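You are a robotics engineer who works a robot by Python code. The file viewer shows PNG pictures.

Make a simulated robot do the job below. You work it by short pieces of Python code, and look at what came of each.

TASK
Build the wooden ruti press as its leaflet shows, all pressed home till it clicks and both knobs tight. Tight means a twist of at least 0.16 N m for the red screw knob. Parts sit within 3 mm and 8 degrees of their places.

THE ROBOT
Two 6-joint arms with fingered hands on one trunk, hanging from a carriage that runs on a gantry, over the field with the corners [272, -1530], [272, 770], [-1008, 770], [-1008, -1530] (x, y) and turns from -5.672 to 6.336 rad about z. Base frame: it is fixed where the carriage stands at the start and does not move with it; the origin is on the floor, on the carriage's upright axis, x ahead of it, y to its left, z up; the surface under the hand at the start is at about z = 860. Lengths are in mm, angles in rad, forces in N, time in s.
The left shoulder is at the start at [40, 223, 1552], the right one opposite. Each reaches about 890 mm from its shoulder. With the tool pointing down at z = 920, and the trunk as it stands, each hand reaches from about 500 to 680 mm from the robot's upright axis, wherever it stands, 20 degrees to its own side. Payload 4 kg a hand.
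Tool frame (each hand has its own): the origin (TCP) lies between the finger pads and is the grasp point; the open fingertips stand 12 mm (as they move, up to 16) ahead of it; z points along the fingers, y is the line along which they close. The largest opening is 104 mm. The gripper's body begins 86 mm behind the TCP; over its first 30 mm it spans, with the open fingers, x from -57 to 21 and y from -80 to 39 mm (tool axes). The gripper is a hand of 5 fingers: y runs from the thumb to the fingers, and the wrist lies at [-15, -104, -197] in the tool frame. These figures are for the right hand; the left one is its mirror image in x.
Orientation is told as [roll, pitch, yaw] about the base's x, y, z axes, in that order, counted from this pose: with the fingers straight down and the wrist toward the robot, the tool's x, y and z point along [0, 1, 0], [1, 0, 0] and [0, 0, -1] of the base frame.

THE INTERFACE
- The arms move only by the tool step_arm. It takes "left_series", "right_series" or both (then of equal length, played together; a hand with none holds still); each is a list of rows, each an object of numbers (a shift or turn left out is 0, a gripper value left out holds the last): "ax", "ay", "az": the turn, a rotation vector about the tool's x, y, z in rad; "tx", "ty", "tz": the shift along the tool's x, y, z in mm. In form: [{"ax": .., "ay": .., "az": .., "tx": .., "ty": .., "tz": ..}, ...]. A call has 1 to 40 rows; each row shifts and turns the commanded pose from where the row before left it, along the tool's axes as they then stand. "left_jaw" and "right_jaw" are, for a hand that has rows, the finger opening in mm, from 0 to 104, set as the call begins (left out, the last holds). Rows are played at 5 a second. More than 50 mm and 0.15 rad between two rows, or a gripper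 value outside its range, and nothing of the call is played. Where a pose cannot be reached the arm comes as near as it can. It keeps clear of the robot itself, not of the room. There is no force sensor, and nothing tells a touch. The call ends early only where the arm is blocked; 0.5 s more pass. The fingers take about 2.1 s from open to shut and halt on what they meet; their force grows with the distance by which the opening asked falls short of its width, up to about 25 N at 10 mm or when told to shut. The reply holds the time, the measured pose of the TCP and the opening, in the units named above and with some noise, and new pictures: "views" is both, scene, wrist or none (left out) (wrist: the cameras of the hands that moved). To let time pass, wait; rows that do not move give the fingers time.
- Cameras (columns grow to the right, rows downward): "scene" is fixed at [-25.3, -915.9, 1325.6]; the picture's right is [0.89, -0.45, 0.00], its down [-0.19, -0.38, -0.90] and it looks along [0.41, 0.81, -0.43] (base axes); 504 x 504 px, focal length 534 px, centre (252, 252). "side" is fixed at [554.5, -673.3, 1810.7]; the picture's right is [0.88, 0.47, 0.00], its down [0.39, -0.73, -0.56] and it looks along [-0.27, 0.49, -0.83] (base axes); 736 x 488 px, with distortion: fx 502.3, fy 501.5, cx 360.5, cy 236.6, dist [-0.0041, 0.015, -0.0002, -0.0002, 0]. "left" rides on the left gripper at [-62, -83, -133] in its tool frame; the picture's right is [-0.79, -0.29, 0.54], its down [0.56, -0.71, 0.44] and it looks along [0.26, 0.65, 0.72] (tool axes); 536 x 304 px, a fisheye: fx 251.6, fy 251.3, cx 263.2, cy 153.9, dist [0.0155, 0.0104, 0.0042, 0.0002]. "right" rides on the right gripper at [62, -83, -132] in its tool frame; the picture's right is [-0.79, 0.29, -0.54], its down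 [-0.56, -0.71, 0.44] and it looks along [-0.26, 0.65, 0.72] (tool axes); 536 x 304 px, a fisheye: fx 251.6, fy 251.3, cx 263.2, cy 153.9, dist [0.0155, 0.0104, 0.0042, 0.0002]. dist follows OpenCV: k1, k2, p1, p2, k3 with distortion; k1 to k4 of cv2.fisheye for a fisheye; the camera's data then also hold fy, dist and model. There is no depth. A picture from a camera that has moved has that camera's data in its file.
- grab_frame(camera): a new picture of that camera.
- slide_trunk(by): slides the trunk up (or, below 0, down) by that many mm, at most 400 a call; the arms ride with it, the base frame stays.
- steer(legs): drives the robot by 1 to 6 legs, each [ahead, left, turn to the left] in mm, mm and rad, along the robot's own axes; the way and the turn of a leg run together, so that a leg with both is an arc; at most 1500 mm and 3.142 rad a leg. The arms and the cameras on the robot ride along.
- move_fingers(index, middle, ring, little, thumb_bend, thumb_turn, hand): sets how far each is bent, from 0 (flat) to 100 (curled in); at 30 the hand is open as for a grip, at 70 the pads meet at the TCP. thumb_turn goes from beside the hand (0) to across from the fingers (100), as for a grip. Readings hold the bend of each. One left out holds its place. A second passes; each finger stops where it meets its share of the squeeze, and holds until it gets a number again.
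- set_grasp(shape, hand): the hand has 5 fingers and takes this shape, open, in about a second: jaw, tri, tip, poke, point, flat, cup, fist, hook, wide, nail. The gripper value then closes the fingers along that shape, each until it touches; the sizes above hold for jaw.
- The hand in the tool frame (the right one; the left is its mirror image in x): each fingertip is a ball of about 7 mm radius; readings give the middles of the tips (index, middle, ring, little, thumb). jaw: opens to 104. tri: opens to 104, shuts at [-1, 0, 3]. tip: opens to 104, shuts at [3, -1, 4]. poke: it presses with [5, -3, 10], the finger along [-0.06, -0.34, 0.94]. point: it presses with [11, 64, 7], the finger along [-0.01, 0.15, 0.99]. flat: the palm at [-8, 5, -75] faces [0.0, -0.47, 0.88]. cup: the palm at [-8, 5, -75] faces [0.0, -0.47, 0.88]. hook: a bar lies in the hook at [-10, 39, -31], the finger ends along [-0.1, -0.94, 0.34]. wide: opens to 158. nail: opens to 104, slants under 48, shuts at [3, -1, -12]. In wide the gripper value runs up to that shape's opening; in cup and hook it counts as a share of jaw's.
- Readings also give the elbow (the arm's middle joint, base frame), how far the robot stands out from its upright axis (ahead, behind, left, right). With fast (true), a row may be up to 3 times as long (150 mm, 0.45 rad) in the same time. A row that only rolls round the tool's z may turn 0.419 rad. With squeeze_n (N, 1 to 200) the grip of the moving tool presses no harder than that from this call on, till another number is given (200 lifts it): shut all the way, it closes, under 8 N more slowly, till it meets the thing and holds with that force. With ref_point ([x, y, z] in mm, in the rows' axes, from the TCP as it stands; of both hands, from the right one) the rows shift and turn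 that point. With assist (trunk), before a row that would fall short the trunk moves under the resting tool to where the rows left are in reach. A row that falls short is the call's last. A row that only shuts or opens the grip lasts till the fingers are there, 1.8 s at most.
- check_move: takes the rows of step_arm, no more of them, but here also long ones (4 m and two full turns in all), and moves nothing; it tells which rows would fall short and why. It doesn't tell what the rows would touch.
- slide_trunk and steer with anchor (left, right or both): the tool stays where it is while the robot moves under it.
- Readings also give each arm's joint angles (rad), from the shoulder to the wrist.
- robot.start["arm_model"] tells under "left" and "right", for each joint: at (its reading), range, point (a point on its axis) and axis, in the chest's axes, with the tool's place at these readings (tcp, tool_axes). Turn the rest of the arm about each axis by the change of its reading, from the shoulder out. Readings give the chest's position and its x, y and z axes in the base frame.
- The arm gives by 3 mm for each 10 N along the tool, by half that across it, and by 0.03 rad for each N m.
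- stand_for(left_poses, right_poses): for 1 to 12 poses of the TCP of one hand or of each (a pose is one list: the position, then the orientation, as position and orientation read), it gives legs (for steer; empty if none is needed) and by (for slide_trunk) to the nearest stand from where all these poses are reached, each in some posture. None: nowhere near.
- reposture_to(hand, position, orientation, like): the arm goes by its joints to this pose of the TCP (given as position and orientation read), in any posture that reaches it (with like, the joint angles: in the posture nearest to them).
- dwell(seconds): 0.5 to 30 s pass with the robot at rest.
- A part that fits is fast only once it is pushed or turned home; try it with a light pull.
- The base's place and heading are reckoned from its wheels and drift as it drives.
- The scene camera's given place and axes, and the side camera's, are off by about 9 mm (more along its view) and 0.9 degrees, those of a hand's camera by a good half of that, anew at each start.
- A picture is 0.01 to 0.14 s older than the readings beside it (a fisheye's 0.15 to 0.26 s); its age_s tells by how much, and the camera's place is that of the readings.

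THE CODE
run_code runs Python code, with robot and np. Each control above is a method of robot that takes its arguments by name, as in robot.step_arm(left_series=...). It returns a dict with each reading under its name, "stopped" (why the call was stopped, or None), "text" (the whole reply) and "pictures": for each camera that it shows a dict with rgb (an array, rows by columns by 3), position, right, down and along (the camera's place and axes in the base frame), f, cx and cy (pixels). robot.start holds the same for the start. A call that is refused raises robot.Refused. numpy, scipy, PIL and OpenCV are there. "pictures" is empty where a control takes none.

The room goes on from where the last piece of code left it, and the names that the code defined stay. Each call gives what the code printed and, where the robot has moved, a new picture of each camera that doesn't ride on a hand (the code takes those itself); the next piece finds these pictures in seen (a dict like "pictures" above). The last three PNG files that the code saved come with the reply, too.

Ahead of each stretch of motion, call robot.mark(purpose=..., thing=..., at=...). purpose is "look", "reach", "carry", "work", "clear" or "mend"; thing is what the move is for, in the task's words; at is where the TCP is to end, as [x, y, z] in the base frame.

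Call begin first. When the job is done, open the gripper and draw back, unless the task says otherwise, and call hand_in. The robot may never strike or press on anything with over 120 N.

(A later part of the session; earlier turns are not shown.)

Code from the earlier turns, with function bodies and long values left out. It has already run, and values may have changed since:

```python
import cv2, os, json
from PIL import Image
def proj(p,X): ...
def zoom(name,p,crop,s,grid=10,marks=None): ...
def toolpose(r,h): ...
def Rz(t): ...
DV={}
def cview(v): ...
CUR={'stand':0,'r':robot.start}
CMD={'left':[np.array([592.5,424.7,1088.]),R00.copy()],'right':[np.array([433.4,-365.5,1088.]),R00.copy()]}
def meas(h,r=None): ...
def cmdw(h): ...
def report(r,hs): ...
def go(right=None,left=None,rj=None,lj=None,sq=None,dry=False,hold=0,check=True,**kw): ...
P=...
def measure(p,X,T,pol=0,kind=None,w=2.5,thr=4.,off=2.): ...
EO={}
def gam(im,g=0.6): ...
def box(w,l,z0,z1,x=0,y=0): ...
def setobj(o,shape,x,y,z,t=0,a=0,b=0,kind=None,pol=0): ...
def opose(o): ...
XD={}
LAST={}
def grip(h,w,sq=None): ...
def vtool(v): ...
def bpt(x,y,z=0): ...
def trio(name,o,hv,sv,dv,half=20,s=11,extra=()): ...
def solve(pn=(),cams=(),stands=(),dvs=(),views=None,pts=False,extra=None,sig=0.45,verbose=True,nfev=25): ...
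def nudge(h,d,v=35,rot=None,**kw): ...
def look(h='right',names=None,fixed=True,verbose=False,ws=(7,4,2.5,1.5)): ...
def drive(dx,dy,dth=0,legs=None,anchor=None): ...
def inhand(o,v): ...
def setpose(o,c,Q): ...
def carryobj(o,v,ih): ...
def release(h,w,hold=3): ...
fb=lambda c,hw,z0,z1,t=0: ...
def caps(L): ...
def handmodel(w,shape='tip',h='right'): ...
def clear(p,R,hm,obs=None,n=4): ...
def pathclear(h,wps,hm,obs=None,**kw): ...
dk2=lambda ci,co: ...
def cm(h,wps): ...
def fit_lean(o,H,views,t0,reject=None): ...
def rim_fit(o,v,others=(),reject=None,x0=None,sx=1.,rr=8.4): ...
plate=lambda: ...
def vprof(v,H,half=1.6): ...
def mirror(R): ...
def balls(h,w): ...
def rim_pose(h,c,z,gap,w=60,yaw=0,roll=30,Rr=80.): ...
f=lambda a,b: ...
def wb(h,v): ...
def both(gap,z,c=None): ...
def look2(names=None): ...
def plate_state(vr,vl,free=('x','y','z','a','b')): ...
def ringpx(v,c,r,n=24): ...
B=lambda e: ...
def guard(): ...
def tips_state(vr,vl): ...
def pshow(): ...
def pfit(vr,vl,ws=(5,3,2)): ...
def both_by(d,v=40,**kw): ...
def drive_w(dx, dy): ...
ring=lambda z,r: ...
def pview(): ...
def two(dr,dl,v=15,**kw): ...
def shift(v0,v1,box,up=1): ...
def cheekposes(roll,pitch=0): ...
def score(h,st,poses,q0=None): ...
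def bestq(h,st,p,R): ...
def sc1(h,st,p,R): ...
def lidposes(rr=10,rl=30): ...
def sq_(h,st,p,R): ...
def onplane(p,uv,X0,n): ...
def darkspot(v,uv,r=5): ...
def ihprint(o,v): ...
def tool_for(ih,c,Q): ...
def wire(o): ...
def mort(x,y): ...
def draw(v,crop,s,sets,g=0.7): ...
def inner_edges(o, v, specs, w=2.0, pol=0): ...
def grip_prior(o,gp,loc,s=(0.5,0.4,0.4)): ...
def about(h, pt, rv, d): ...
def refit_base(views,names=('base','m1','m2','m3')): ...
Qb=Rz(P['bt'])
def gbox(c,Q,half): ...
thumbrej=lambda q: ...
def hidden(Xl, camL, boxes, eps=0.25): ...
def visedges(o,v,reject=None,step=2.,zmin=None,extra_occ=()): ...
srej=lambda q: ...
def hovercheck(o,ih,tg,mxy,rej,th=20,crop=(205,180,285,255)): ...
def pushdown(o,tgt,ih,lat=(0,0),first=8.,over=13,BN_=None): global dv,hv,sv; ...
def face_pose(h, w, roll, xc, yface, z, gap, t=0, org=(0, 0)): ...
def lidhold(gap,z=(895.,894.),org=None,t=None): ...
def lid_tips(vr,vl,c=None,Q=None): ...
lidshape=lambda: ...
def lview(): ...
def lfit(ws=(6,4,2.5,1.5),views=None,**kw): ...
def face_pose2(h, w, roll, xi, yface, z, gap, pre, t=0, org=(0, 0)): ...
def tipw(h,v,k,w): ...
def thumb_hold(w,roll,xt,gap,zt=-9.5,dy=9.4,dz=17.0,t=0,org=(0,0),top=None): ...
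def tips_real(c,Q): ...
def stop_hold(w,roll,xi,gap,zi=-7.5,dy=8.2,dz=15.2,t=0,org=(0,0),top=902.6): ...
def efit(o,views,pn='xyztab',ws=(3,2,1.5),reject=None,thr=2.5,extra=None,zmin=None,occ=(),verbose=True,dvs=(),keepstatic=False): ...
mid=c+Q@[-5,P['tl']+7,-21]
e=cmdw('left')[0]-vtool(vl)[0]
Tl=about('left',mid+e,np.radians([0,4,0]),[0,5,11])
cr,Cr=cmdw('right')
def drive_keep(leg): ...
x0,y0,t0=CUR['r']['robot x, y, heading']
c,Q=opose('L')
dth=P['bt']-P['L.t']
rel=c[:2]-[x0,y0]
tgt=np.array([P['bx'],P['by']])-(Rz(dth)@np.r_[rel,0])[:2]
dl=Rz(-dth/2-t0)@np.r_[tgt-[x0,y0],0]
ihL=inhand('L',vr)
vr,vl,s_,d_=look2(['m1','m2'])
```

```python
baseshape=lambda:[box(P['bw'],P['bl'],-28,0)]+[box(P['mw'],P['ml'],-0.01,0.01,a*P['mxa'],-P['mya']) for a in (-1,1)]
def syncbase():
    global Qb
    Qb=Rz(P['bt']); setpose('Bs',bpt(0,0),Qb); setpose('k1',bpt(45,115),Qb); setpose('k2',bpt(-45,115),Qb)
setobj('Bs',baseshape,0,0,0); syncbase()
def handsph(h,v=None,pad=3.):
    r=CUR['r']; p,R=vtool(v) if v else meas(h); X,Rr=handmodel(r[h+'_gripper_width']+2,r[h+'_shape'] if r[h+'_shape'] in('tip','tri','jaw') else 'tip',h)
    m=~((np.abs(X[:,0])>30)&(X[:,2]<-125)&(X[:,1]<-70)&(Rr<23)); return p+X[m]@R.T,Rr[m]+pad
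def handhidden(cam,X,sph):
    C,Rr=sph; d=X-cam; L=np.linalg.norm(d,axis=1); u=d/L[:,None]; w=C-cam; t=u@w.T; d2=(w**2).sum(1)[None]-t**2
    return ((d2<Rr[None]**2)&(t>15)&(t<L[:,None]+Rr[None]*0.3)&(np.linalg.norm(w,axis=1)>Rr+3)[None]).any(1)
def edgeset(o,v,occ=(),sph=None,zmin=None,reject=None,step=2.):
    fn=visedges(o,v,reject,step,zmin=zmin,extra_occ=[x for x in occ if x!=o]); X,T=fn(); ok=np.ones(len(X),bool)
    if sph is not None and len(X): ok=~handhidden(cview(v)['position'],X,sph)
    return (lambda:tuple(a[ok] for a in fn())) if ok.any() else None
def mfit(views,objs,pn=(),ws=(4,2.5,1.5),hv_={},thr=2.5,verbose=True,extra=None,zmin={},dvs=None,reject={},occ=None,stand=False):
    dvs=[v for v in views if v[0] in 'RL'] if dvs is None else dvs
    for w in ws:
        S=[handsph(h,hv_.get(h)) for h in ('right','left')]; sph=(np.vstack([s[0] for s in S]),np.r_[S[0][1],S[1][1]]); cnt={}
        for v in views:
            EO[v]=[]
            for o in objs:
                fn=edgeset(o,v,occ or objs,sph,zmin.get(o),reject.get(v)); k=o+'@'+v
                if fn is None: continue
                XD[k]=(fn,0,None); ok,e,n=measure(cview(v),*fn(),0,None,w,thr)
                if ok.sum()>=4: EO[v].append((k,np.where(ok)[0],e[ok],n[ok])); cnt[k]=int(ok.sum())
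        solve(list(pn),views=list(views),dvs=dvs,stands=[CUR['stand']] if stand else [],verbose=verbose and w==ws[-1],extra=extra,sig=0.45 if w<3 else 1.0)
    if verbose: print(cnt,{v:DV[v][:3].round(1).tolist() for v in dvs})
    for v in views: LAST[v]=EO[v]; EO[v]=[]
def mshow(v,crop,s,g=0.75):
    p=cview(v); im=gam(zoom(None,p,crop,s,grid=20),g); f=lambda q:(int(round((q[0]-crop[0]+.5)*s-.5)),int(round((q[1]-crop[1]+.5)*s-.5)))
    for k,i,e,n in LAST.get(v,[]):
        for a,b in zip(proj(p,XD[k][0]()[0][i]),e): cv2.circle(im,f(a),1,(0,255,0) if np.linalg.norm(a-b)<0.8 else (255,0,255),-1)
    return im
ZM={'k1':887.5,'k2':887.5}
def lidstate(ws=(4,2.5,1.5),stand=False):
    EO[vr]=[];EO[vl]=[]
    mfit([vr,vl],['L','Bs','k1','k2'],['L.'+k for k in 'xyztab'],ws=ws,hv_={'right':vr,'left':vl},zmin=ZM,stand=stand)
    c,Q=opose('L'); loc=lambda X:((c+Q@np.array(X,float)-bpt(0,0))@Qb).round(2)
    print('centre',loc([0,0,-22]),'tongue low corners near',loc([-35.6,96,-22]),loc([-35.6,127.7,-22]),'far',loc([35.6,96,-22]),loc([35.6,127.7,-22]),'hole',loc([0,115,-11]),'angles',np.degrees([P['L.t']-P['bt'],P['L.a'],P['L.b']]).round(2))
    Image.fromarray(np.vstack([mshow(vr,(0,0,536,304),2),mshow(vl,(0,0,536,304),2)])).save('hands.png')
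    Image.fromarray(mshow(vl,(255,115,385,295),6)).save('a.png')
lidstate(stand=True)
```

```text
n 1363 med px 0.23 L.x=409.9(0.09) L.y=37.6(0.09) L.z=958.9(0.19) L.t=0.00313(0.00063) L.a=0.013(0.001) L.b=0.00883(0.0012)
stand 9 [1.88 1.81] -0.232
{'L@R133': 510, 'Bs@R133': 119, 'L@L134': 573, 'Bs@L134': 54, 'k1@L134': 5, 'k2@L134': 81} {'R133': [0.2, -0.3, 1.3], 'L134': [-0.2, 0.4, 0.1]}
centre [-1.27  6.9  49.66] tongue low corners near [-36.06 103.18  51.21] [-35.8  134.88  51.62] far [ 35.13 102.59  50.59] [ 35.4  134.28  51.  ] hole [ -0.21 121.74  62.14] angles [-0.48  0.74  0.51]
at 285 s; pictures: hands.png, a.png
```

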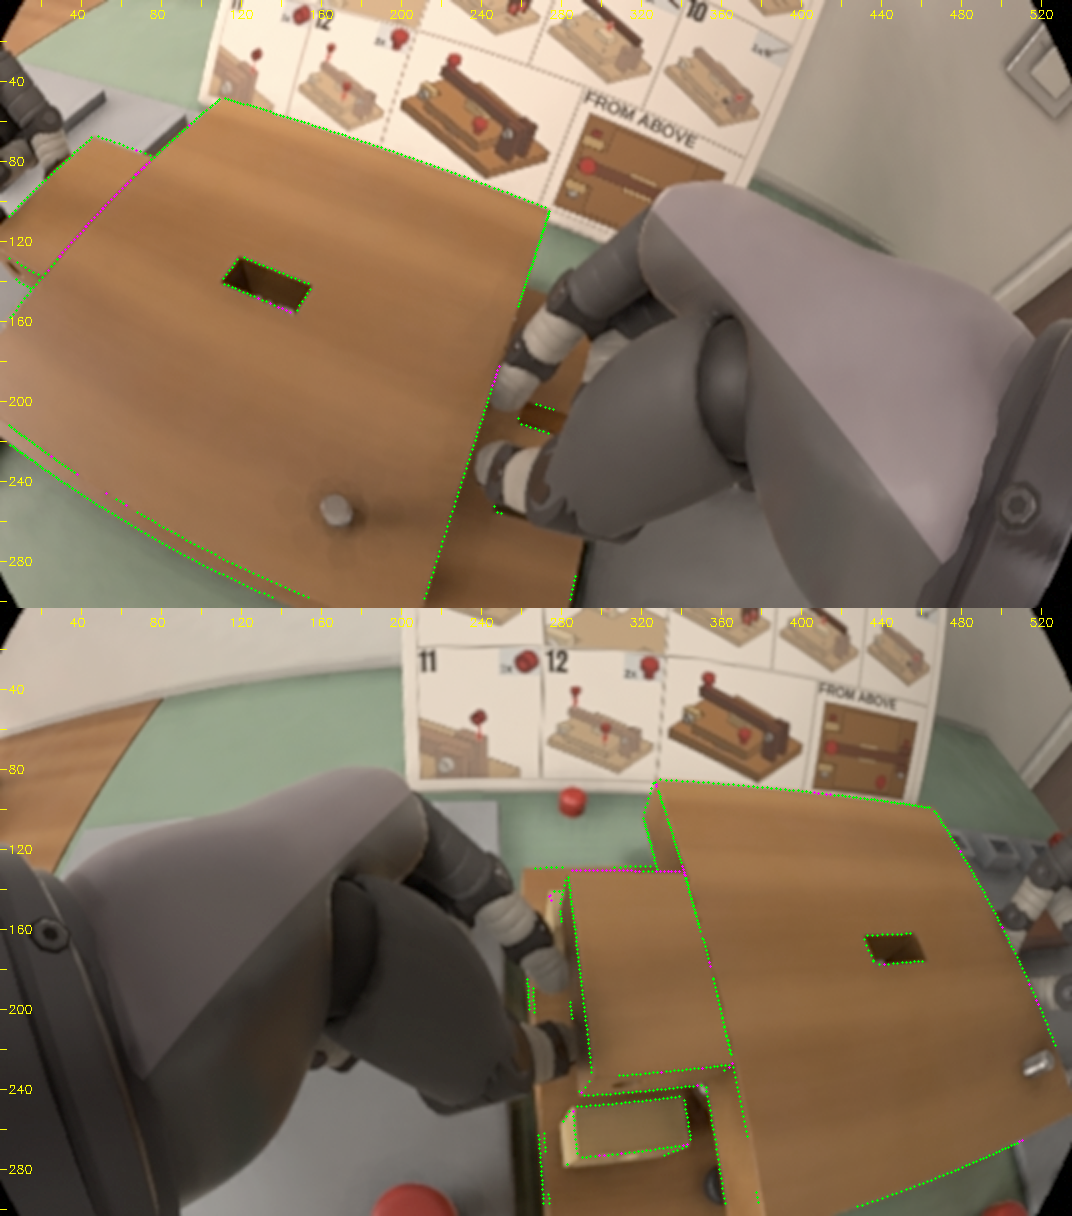

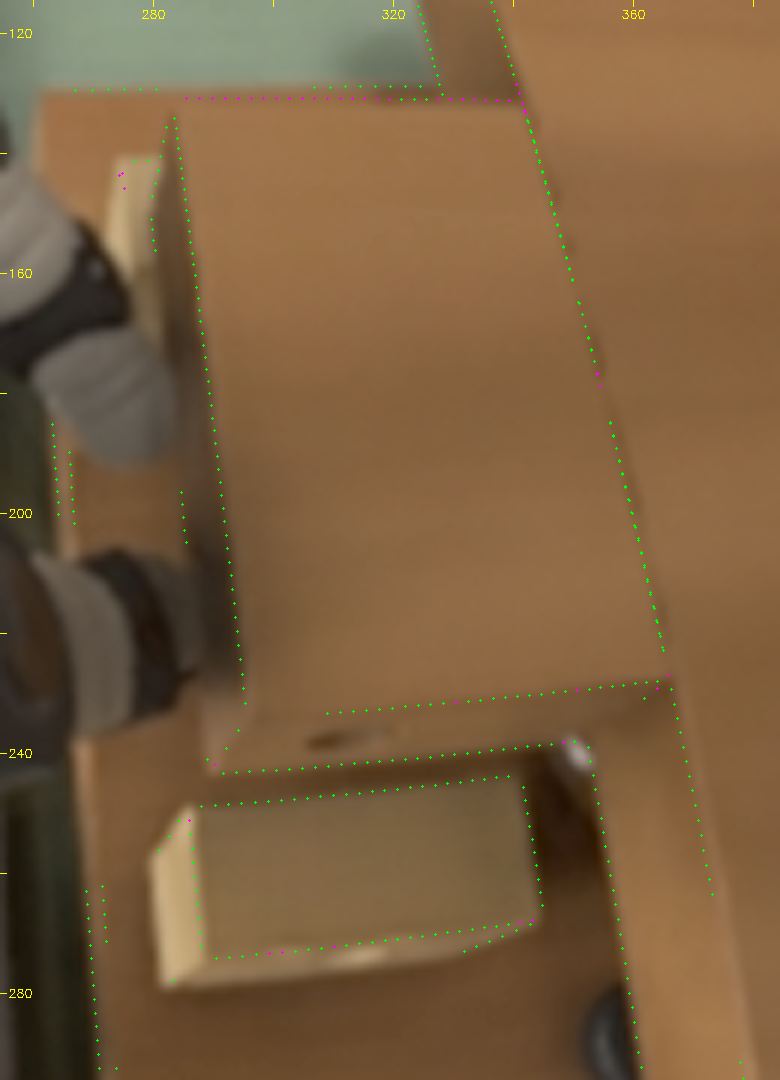

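```python
two([2.2,-7,-10.5],[0.6,-7,-13],20)
vr,vl,s_,d_=look2(['m1'])
P['L.y']-=6.5; P['L.z']-=11; P['L.x']+=1.2
lidstate(ws=(6,4,2.5,1.5))
```

```text
r t=286.3 pos [400.1 -66.8 941.1] err [ 0.4 -7.4 -6.8] roterr [-0.48 -0.07 -0.14] w 12.1 chest 1622
l t=286.3 pos [405.6 168.3 927.4] err [ 1.2  4.5 -0.7] roterr [ 0.54 -0.36  0.03] w 14.2 chest 1622
R135 edges 0 tool [398.9 -66.7 941.5] err [-0.7 -7.4 -6.4] rot [-0.48 -0.07 -0.15] DV [0. 0. 0.]
L136 edges 0 tool [405.4 168.3 926.5] err [ 1.1  4.5 -1.6] rot [ 0.62 -0.51  0.04] DV [0. 0. 0.]
n 1397 med px 0.22 L.x=411.1(0.064) L.y=30.5(0.078) L.z=947.5(0.14) L.t=0.00776(0.0005) L.a=0.00252(0.00092) L.b=0.0106(0.0011)
{'L@R135': 517, 'Bs@R135': 118, 'k2@R135': 5, 'L@L136': 539, 'Bs@L136': 118, 'k1@L136': 6, 'k2@L136': 76} {'R135': [0.6, -0.2, 1.0], 'L136': [-1.2, -0.8, 1.5]}
centre [-0.14 -0.5  38.32] tongue low corners near [-35.39  95.63  38.94] [-35.27 127.33  39.02] far [35.81 95.36 38.18] [ 35.93 127.06  38.26] hole [  0.4  114.47  49.61] angles [-0.21  0.14  0.61]
at 286 s; pictures: scene, side, hands.png, a.png
```

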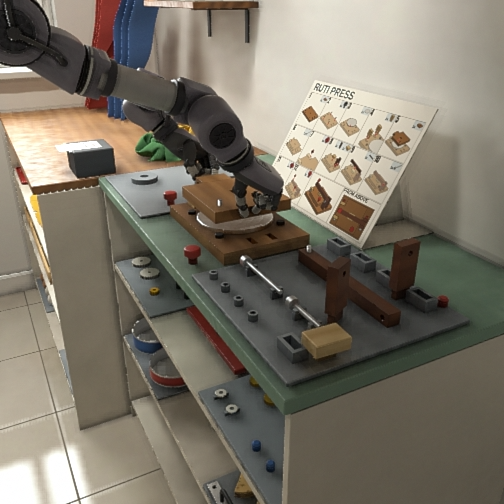

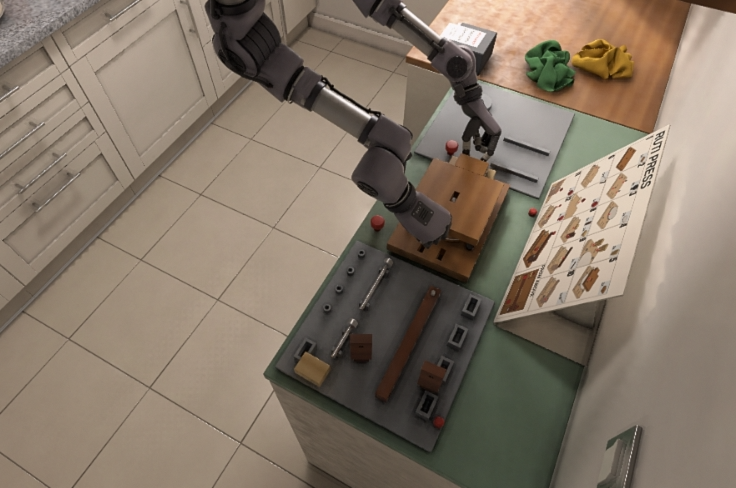

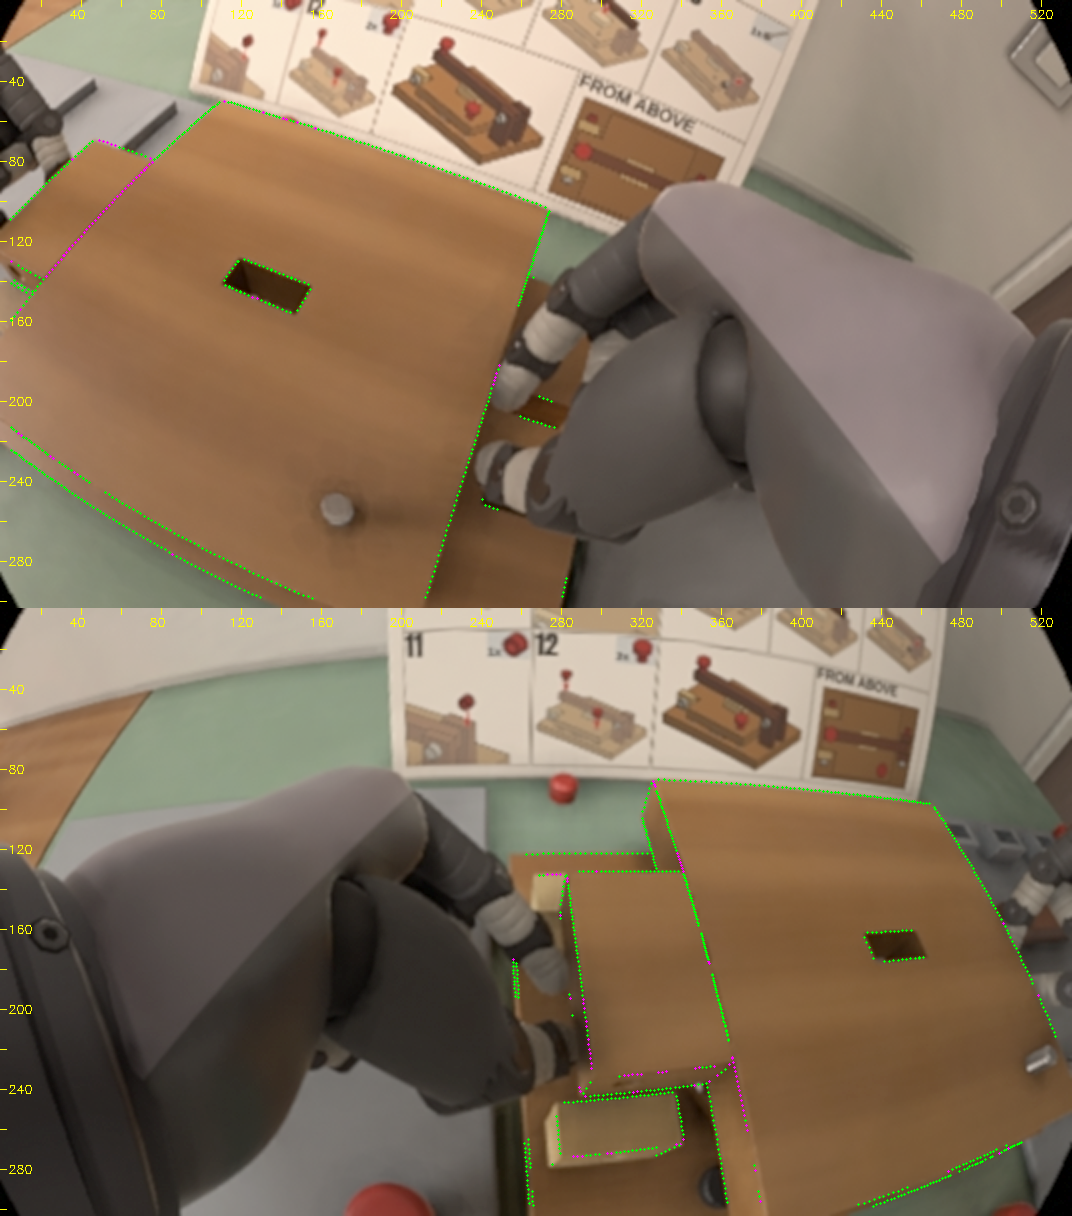

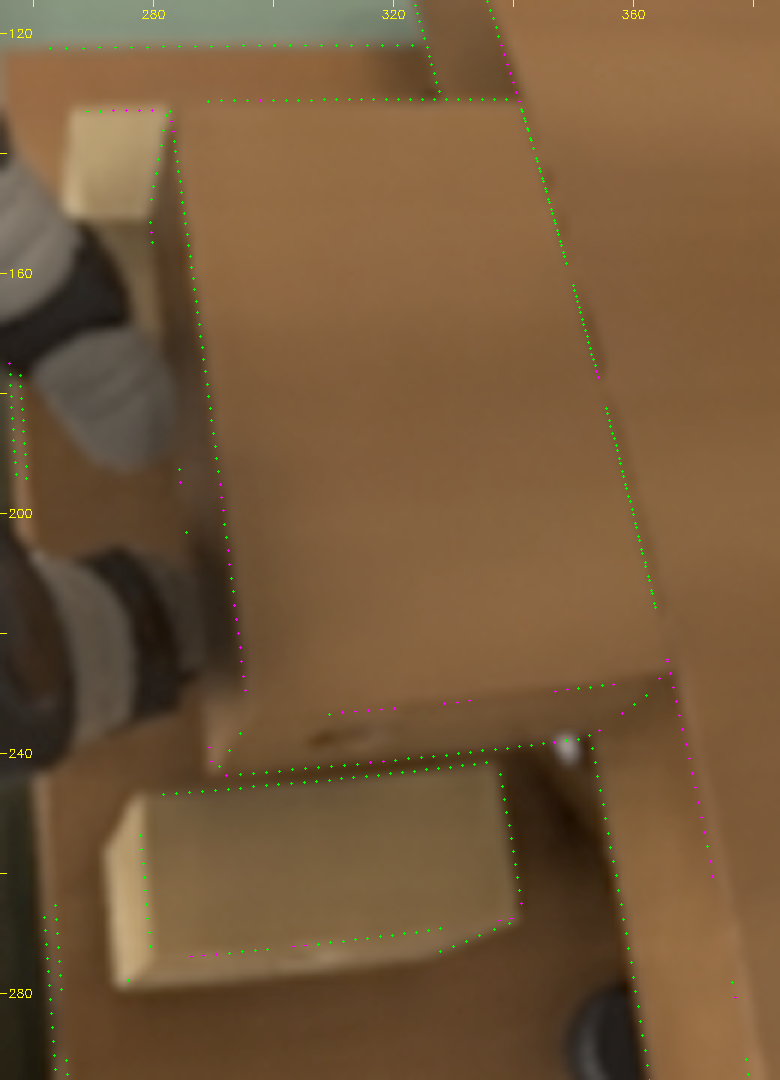

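```python
two([0,0.3,-9],[-0.3,0.3,-9],14)
vr,vl,s_,d_=look2(['m1'])
P['L.z']-=9
lidstate(ws=(6,4,2.5,1.5))
```

```text
r t=287.6 pos [400.2 -68.1 931.9] err [ 0.5 -9.  -7. ] roterr [-0.65 -0.12 -0.01] w 13.2 chest 1622
l t=287.6 pos [403.9 168.6 918.6] err [-0.2  4.5 -0.5] roterr [ 0.54 -0.36  0.03] w 14.2 chest 1622
R137 edges 0 tool [399.4 -66.2 932.2] err [-0.3 -7.1 -6.7] rot [-0.54 -0.13 -0.12] DV [0. 0. 0.]
L138 edges 0 tool [404.6 168.3 917.9] err [ 0.6  4.2 -1.2] rot [ 0.46 -0.47 -0.01] DV [0. 0. 0.]
n 1256 med px 0.32 L.x=410.6(0.068) L.y=30.3(0.073) L.z=937.3(0.12) L.t=0.0243(0.00056) L.a=0.000147(0.001) L.b=-0.0324(0.0013)
{'L@R137': 446, 'Bs@R137': 100, 'k1@R137': 11, 'L@L138': 476, 'Bs@L138': 124, 'k1@L138': 34, 'k2@L138': 47} {'R137': [-0.1, -2.4, -1.0], 'L138': [-1.3, -0.9, -0.9]}
centre [ 0.23 -0.71 28.1 ] tongue low corners near [-36.59  94.83  26.96] [-36.99 126.52  26.97] far [34.57 95.74 29.26] [ 34.16 127.44  29.27] hole [ -1.61 114.28  39.11] angles [ 0.74  0.01 -1.85]
at 288 s; pictures: scene, side, hands.png, a.png
```

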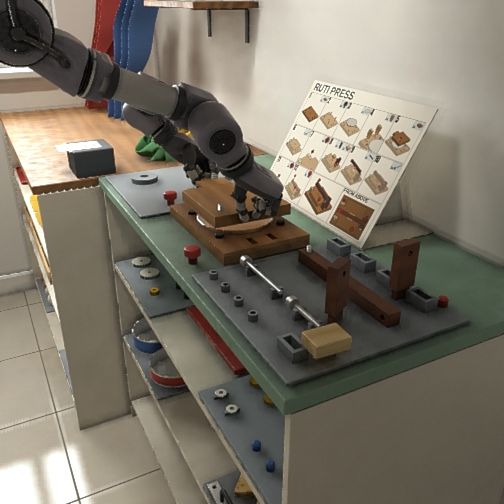

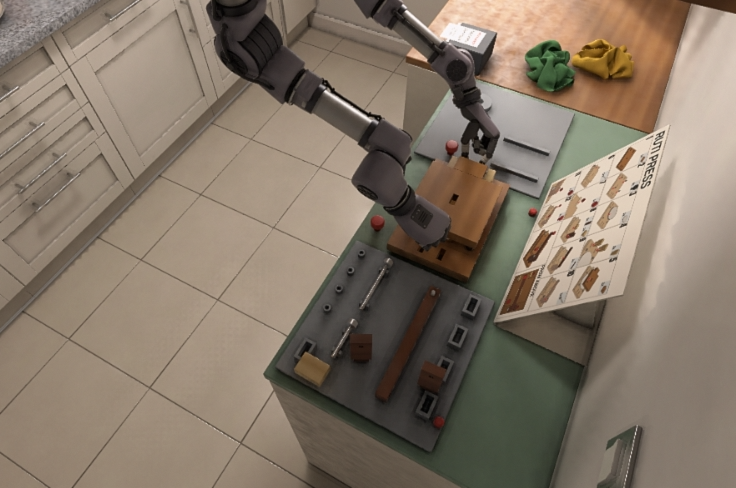

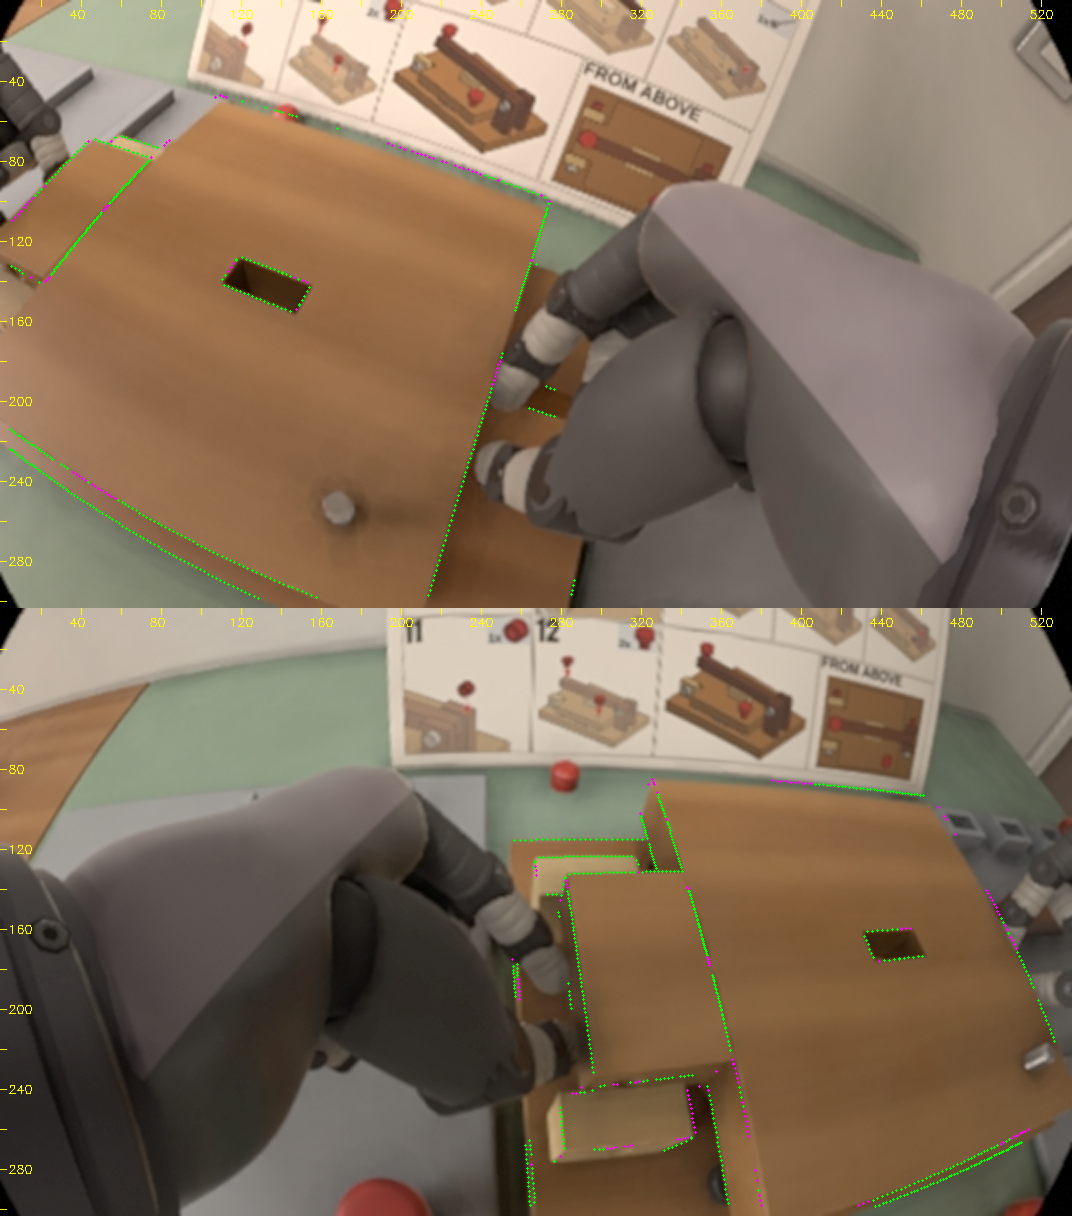

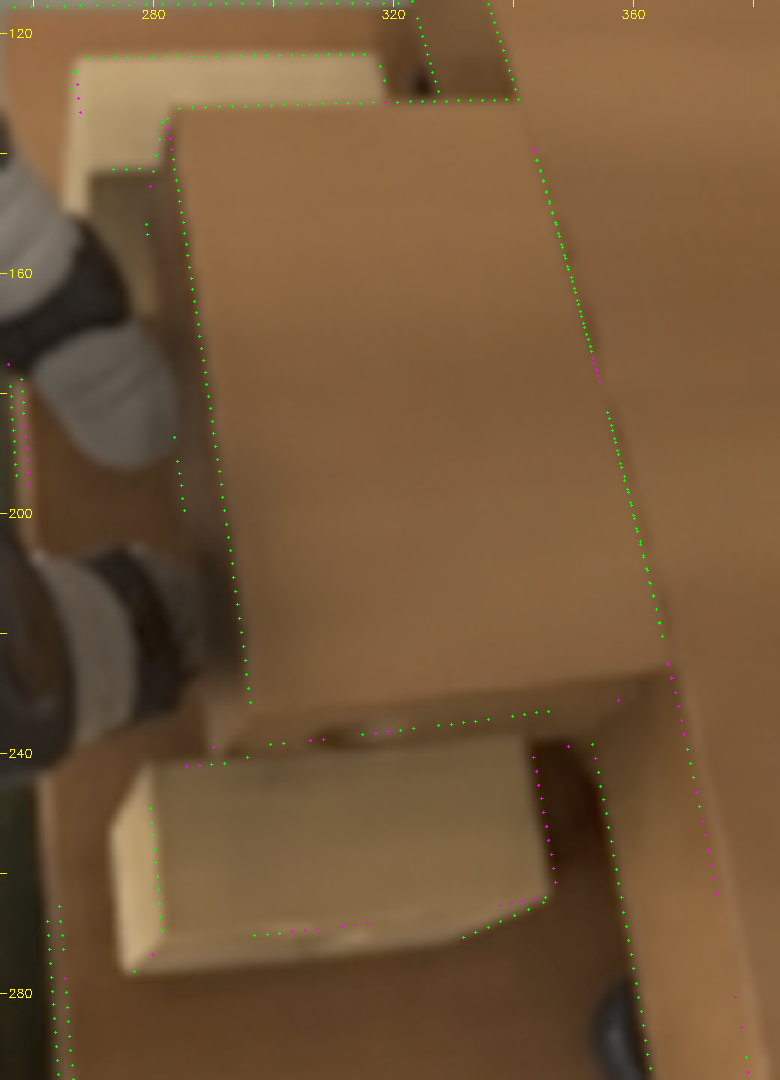

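```python
import inspect
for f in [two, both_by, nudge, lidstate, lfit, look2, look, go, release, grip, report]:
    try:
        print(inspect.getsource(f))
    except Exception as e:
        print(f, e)
report()
```

```text
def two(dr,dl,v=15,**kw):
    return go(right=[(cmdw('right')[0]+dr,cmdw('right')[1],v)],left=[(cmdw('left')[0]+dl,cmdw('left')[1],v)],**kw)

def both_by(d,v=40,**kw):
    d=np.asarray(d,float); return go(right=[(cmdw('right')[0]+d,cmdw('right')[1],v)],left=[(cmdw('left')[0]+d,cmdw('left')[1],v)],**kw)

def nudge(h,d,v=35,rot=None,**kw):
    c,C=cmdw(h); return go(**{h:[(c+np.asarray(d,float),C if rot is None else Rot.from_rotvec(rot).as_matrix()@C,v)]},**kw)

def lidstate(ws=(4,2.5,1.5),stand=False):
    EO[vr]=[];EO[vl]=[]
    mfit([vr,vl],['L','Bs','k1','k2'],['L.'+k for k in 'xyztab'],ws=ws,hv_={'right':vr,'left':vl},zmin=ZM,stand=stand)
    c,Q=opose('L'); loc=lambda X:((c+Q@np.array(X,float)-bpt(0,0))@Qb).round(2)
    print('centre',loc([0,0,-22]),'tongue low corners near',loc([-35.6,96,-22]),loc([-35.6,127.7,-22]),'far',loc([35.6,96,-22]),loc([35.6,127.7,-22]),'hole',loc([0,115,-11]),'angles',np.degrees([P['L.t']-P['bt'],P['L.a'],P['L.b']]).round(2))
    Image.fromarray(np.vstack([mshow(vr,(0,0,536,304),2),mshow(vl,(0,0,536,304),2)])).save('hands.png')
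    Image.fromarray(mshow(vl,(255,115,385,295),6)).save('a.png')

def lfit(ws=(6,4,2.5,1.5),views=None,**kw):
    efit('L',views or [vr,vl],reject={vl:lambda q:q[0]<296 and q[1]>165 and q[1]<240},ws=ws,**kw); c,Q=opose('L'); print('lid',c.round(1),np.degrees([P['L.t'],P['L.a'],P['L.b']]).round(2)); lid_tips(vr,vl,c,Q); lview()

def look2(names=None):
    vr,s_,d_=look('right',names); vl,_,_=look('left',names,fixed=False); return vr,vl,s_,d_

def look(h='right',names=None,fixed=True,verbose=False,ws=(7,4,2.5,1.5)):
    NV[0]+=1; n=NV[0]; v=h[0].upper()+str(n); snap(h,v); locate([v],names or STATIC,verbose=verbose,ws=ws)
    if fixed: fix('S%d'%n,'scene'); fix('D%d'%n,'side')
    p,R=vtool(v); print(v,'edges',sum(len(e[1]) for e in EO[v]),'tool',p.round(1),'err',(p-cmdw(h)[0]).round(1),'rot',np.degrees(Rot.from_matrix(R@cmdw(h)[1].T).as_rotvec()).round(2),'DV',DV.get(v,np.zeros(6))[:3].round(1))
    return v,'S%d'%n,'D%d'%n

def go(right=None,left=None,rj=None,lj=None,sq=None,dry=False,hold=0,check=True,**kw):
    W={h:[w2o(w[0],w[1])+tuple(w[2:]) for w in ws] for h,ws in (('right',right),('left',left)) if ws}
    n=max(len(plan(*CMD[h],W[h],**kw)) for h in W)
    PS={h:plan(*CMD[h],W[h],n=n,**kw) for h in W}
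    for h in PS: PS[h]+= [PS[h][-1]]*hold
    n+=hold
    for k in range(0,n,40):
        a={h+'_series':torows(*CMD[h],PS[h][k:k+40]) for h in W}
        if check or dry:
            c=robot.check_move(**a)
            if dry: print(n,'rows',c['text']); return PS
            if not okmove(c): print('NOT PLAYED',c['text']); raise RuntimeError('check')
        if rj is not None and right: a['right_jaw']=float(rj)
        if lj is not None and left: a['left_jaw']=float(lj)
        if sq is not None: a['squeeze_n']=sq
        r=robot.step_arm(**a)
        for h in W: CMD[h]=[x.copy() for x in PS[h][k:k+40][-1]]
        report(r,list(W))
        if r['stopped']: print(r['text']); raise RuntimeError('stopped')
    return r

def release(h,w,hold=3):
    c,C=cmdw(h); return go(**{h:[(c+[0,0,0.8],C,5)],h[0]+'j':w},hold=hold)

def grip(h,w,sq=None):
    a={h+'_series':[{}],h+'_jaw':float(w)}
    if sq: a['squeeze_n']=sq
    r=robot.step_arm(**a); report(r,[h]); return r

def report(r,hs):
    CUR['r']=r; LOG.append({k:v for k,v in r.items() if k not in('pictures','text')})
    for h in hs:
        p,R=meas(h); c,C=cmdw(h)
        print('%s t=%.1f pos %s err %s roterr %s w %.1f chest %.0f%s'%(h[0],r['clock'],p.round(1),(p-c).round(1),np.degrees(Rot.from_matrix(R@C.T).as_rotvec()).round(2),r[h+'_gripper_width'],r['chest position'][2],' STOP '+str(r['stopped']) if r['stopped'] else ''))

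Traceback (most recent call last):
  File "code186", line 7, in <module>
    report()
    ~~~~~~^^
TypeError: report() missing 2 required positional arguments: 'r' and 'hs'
at 288 s; pictures: none, as the robot has not moved
```

```python
print({k:round(v,4) for k,v in P.items() if k[:2] in('L.','Bs','k1','k2') or k in('bx','by','bt')})
print(cmdw('right')[0],meas('right')[0],cmdw('left')[0],meas('left')[0])
```

```text
{'bx': 411.0349, 'by': 31.022, 'bt': 0.0114, 'k2.x': 364.7231, 'k2.y': 145.5, 'k2.z': 887.2274, 'k2.t': 0.0114, 'k2.a': 0.0, 'k2.b': 0.0, 'k1.x': 454.7173, 'k1.y': 146.5289, 'k1.z': 887.2274, 'k1.t': 0.0114, 'k1.a': 0.0, 'k1.b': 0.0, 'L.x': 410.5569, 'L.y': 30.2948, 'L.z': 937.3144, 'L.t': 0.0243, 'L.a': 0.0001, 'L.b': -0.0324, 'Bs.x': 411.0349, 'Bs.y': 31.022, 'Bs.z': 887.2274, 'Bs.t': 0.0114, 'Bs.a': 0.0, 'Bs.b': 0.0}
[399.654 -59.081 938.858] [400.195 -68.086 931.9  ] [404.019 164.095 919.081] [403.854 168.601 918.6  ]
at 288 s; pictures: none, as the robot has not moved
```

```python
vr,vl,s_,d_=look2(['m1'])
setpose('L',np.array([411,30.5,938.0]),Rz(0.0114))
lidstate(ws=(2.5,1.5,1.2))
trio(s_,d_) if False else None
```

```text
R139 edges 0 tool [399.4 -66.2 932.2] err [-0.3 -7.1 -6.7] rot [-0.54 -0.13 -0.12] DV [0. 0. 0.]
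L140 edges 0 tool [404.6 168.4 917.9] err [ 0.5  4.3 -1.2] rot [ 0.46 -0.46 -0.  ] DV [0. 0. 0.]
n 1341 med px 0.19 L.x=410.7(0.066) L.y=30.4(0.069) L.z=936.9(0.12) L.t=0.0135(0.00056) L.a=0.00758(0.00086) L.b=0.013(0.0012)
{'L@R139': 510, 'Bs@R139': 105, 'k1@R139': 11, 'L@L140': 499, 'Bs@L140': 122, 'k1@L140': 34, 'k2@L140': 42} {'R139': [-0.8, -1.3, -0.3], 'L140': [-1.9, -1.3, 0.0]}
centre [-0.63 -0.5  27.66] tongue low corners near [-36.42  95.43  28.85] [-36.48 127.13  29.09] far [34.78 95.58 27.92] [ 34.72 127.28  28.16] hole [ -0.71 114.42  39.53] angles [0.12 0.43 0.74]
at 288 s; pictures: hands.png, a.png
```

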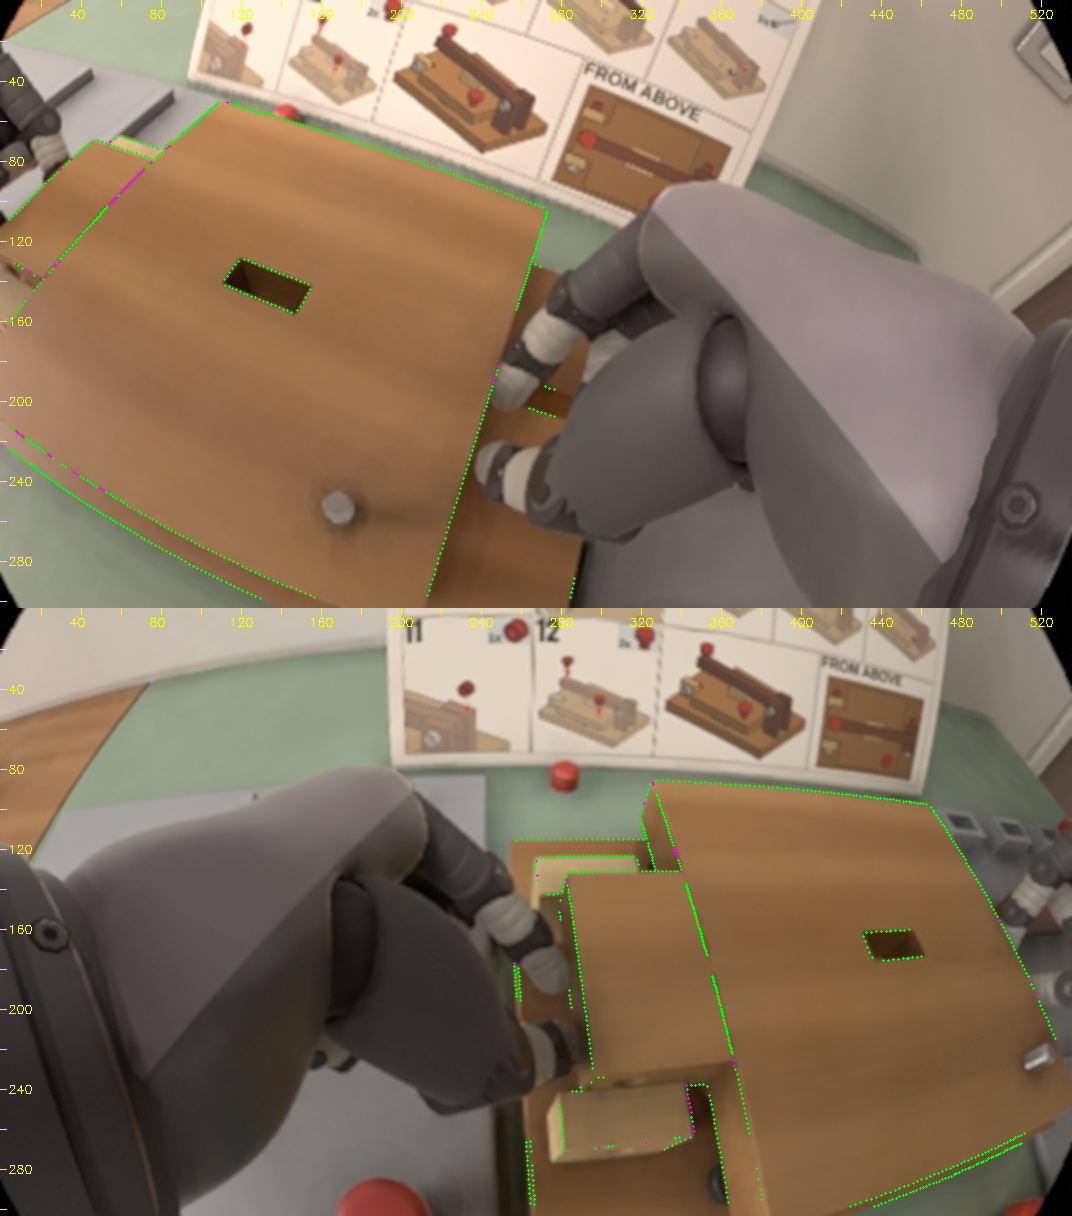

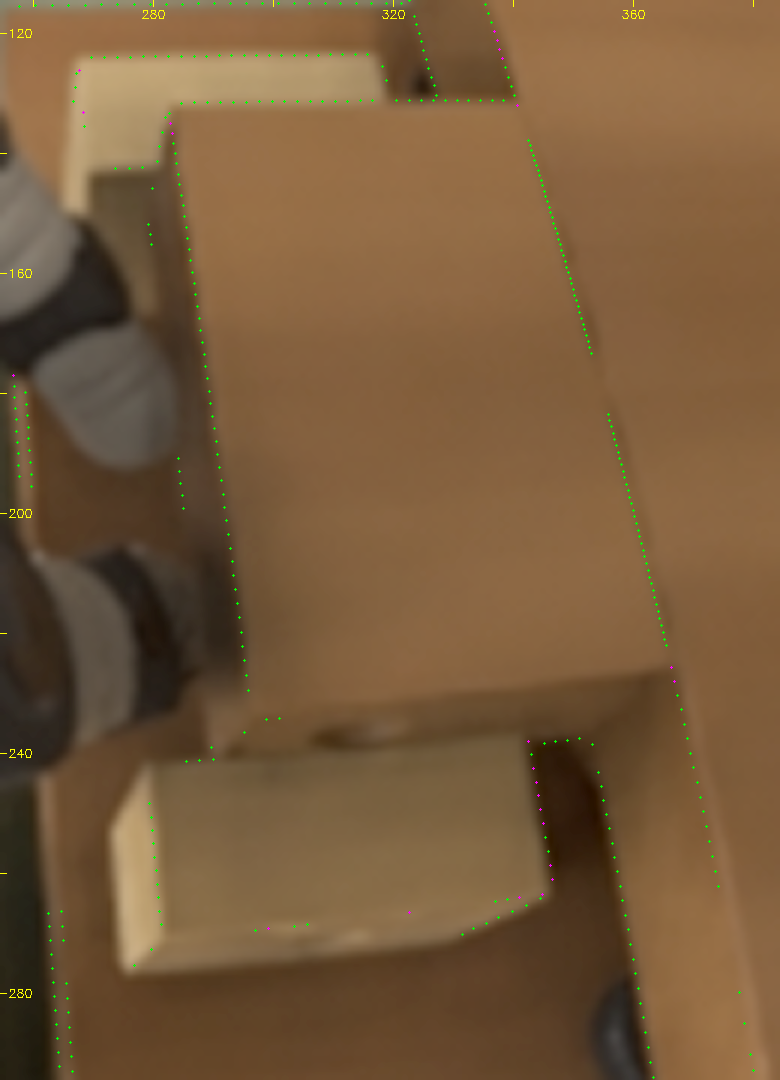

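```python
robot.mark(purpose='carry',thing='lid',at=[400,-67,912])
two(np.array([0.3,0.4,-16.5]),np.array([0.3,0.4,-17.0]),14)
vr,vl,s_,d_=look2(['m1'])
P['L.z']-=17
lidstate(ws=(2.5,1.5,1.2))
```

```text
r t=289.4 pos [400.5 -65.  915.7] err [ 0.6 -6.3 -6.7] roterr [-0.54 -0.12 -0.02] w 11.4 chest 1622
l t=289.4 pos [404.3 169.3 901.3] err [-0.1  4.8 -0.8] roterr [ 0.54 -0.36  0.03] w 14.1 chest 1622
R141 edges 0 tool [400.3 -66.8 915.8] err [ 0.3 -8.1 -6.6] rot [-0.53 -0.08 -0.08] DV [0. 0. 0.]
L142 edges 0 tool [403.8 168.8 900.1] err [-0.5  4.3 -2. ] rot [ 0.45 -0.49  0.11] DV [0. 0. 0.]
n 1400 med px 0.19 L.x=411.7(0.046) L.y=30.4(0.058) L.z=920.9(0.092) L.t=0.0164(0.0006) L.a=0.00683(0.00083) L.b=0.0248(0.00096)
{'L@R141': 577, 'Bs@R141': 99, 'k1@R141': 40, 'k2@R141': 8, 'L@L142': 381, 'Bs@L142': 123, 'k1@L142': 78, 'k2@L142': 76} {'R141': [0.2, -1.1, -0.1], 'L142': [-0.2, -0.8, 0.7]}
centre [ 0.1  -0.5  11.64] tongue low corners near [-35.95  95.33  13.18] [-36.1  127.02  13.39] far [35.23 95.68 11.41] [ 35.08 127.38  11.63] hole [ -0.18 114.43  23.42] angles [0.28 0.39 1.42]
at 289 s; pictures: scene, side, hands.png, a.png
```

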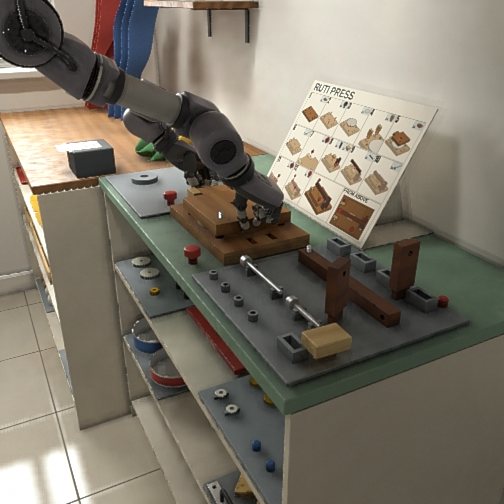

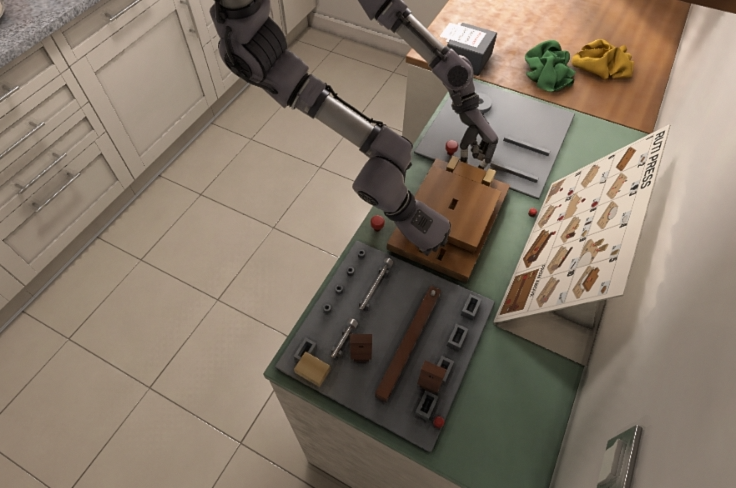

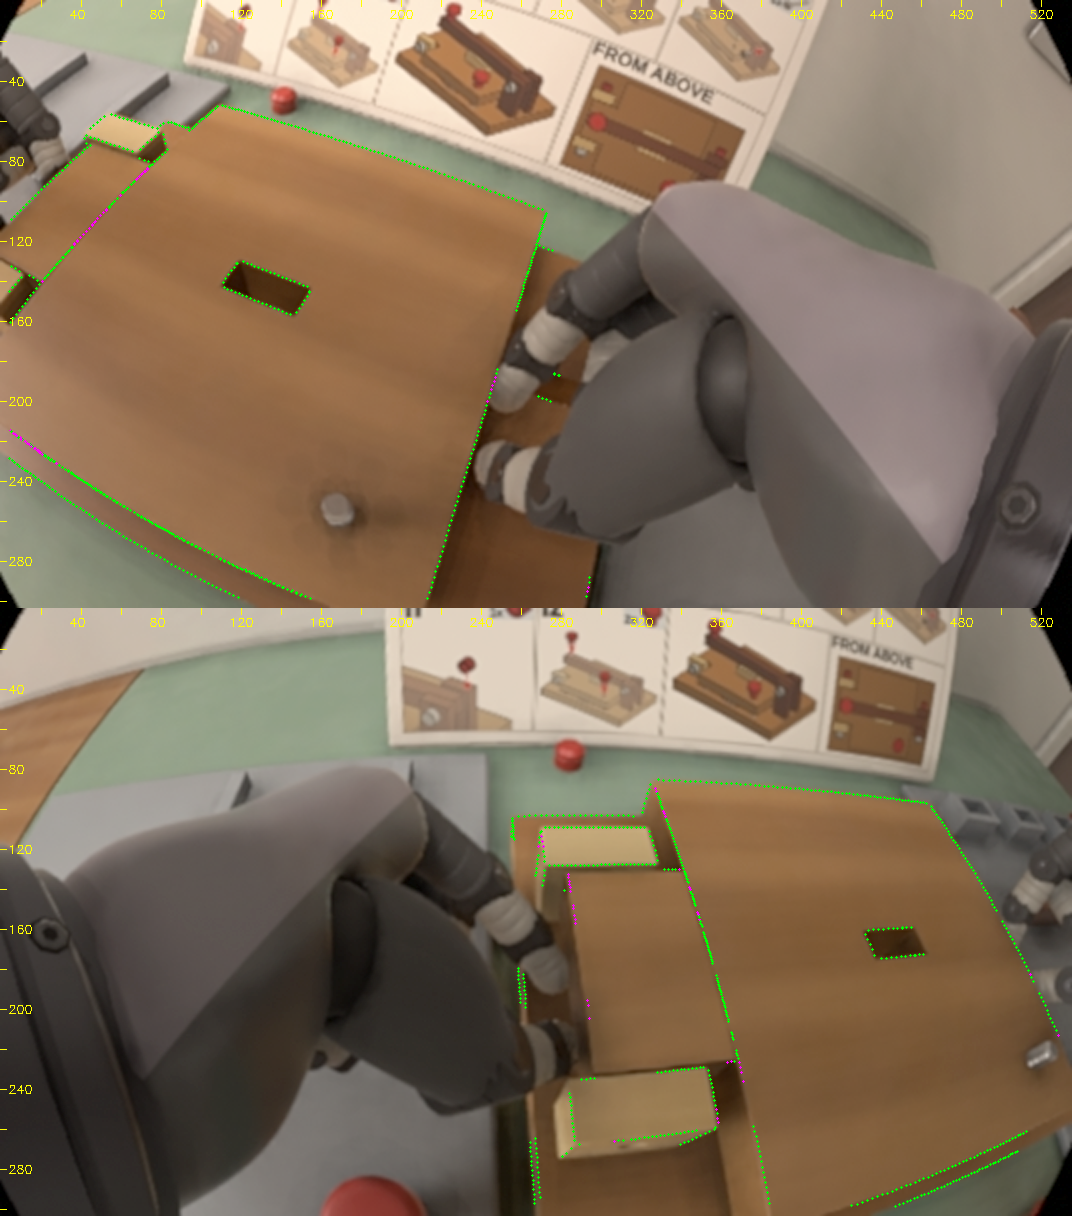

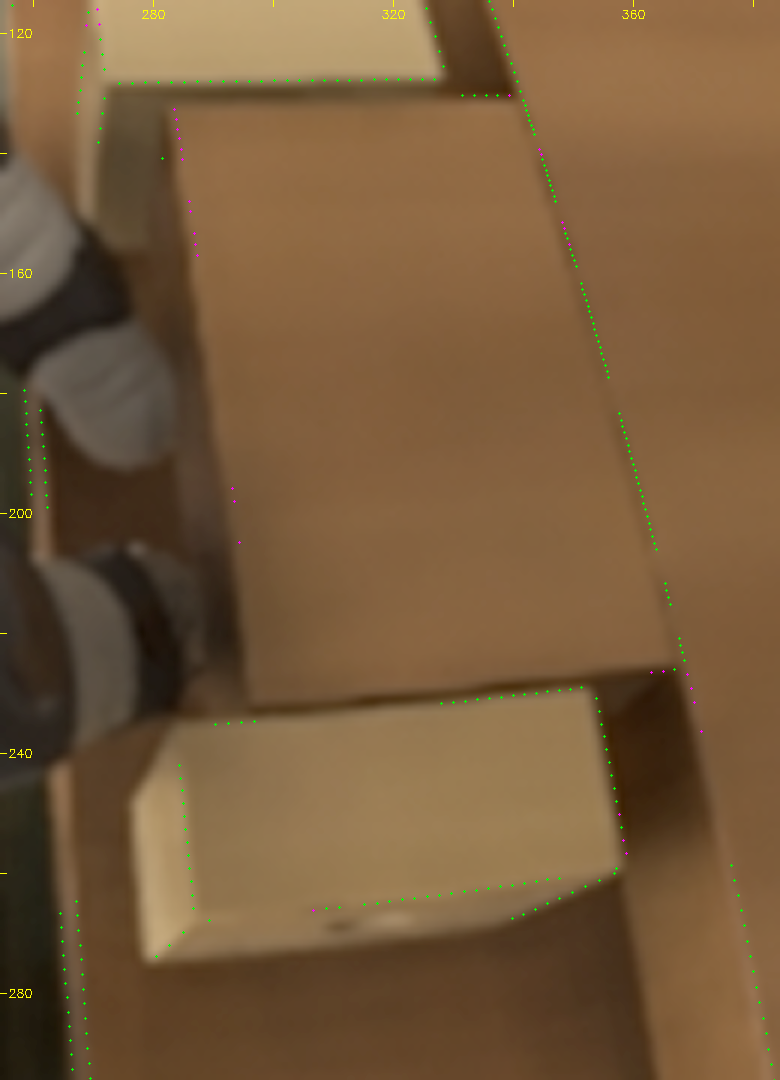

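```python
two(np.array([0,0.8,-4.3]),np.array([0,0.8,-5.0]),7)
vr,vl,s_,d_=look2(['m1'])
P['L.z']-=3.7; P['L.b']=0.005; P['L.y']+=0.6
lidstate(ws=(2.5,1.5,1.2))
```

```text
r t=290.6 pos [401.3 -65.4 912.7] err [ 1.4 -7.5 -5.4] roterr [-0.44 -0.47 -0.2 ] w 14.1 chest 1622
l t=290.6 pos [406.2 168.3 898. ] err [1.8 3.  0.9] roterr [ 0.43 -0.38 -0.01] w 14.3 chest 1622
R143 edges 0 tool [401.1 -66.9 914.4] err [ 1.1 -9.  -3.7] rot [-0.45 -0.49 -0.21] DV [0. 0. 0.]
L144 edges 0 tool [405.5 168.7 898.8] err [1.2 3.4 1.7] rot [ 0.38 -0.4  -0.02] DV [0. 0. 0.]
n 1398 med px 0.17 L.x=411.4(0.046) L.y=31.0(0.048) L.z=919.2(0.091) L.t=0.0153(0.00057) L.a=0.000651(0.0008) L.b=0.00412(0.00095)
{'L@R143': 490, 'Bs@R143': 95, 'k1@R143': 43, 'k2@R143': 5, 'L@L144': 459, 'Bs@L144': 112, 'k1@L144': 80, 'k2@L144': 96} {'R143': [0.5, 0.6, -0.5], 'L144': [-0.8, -0.7, 0.2]}
centre [ 0.29  0.   10.01] tongue low corners near [-35.68  95.87  10.22] [-35.8  127.57  10.24] far [35.52 96.14  9.93] [ 35.4  127.84   9.95] hole [ -0.11 115.    21.09] angles [0.22 0.04 0.24]
at 291 s; pictures: scene, side, hands.png, a.png
```

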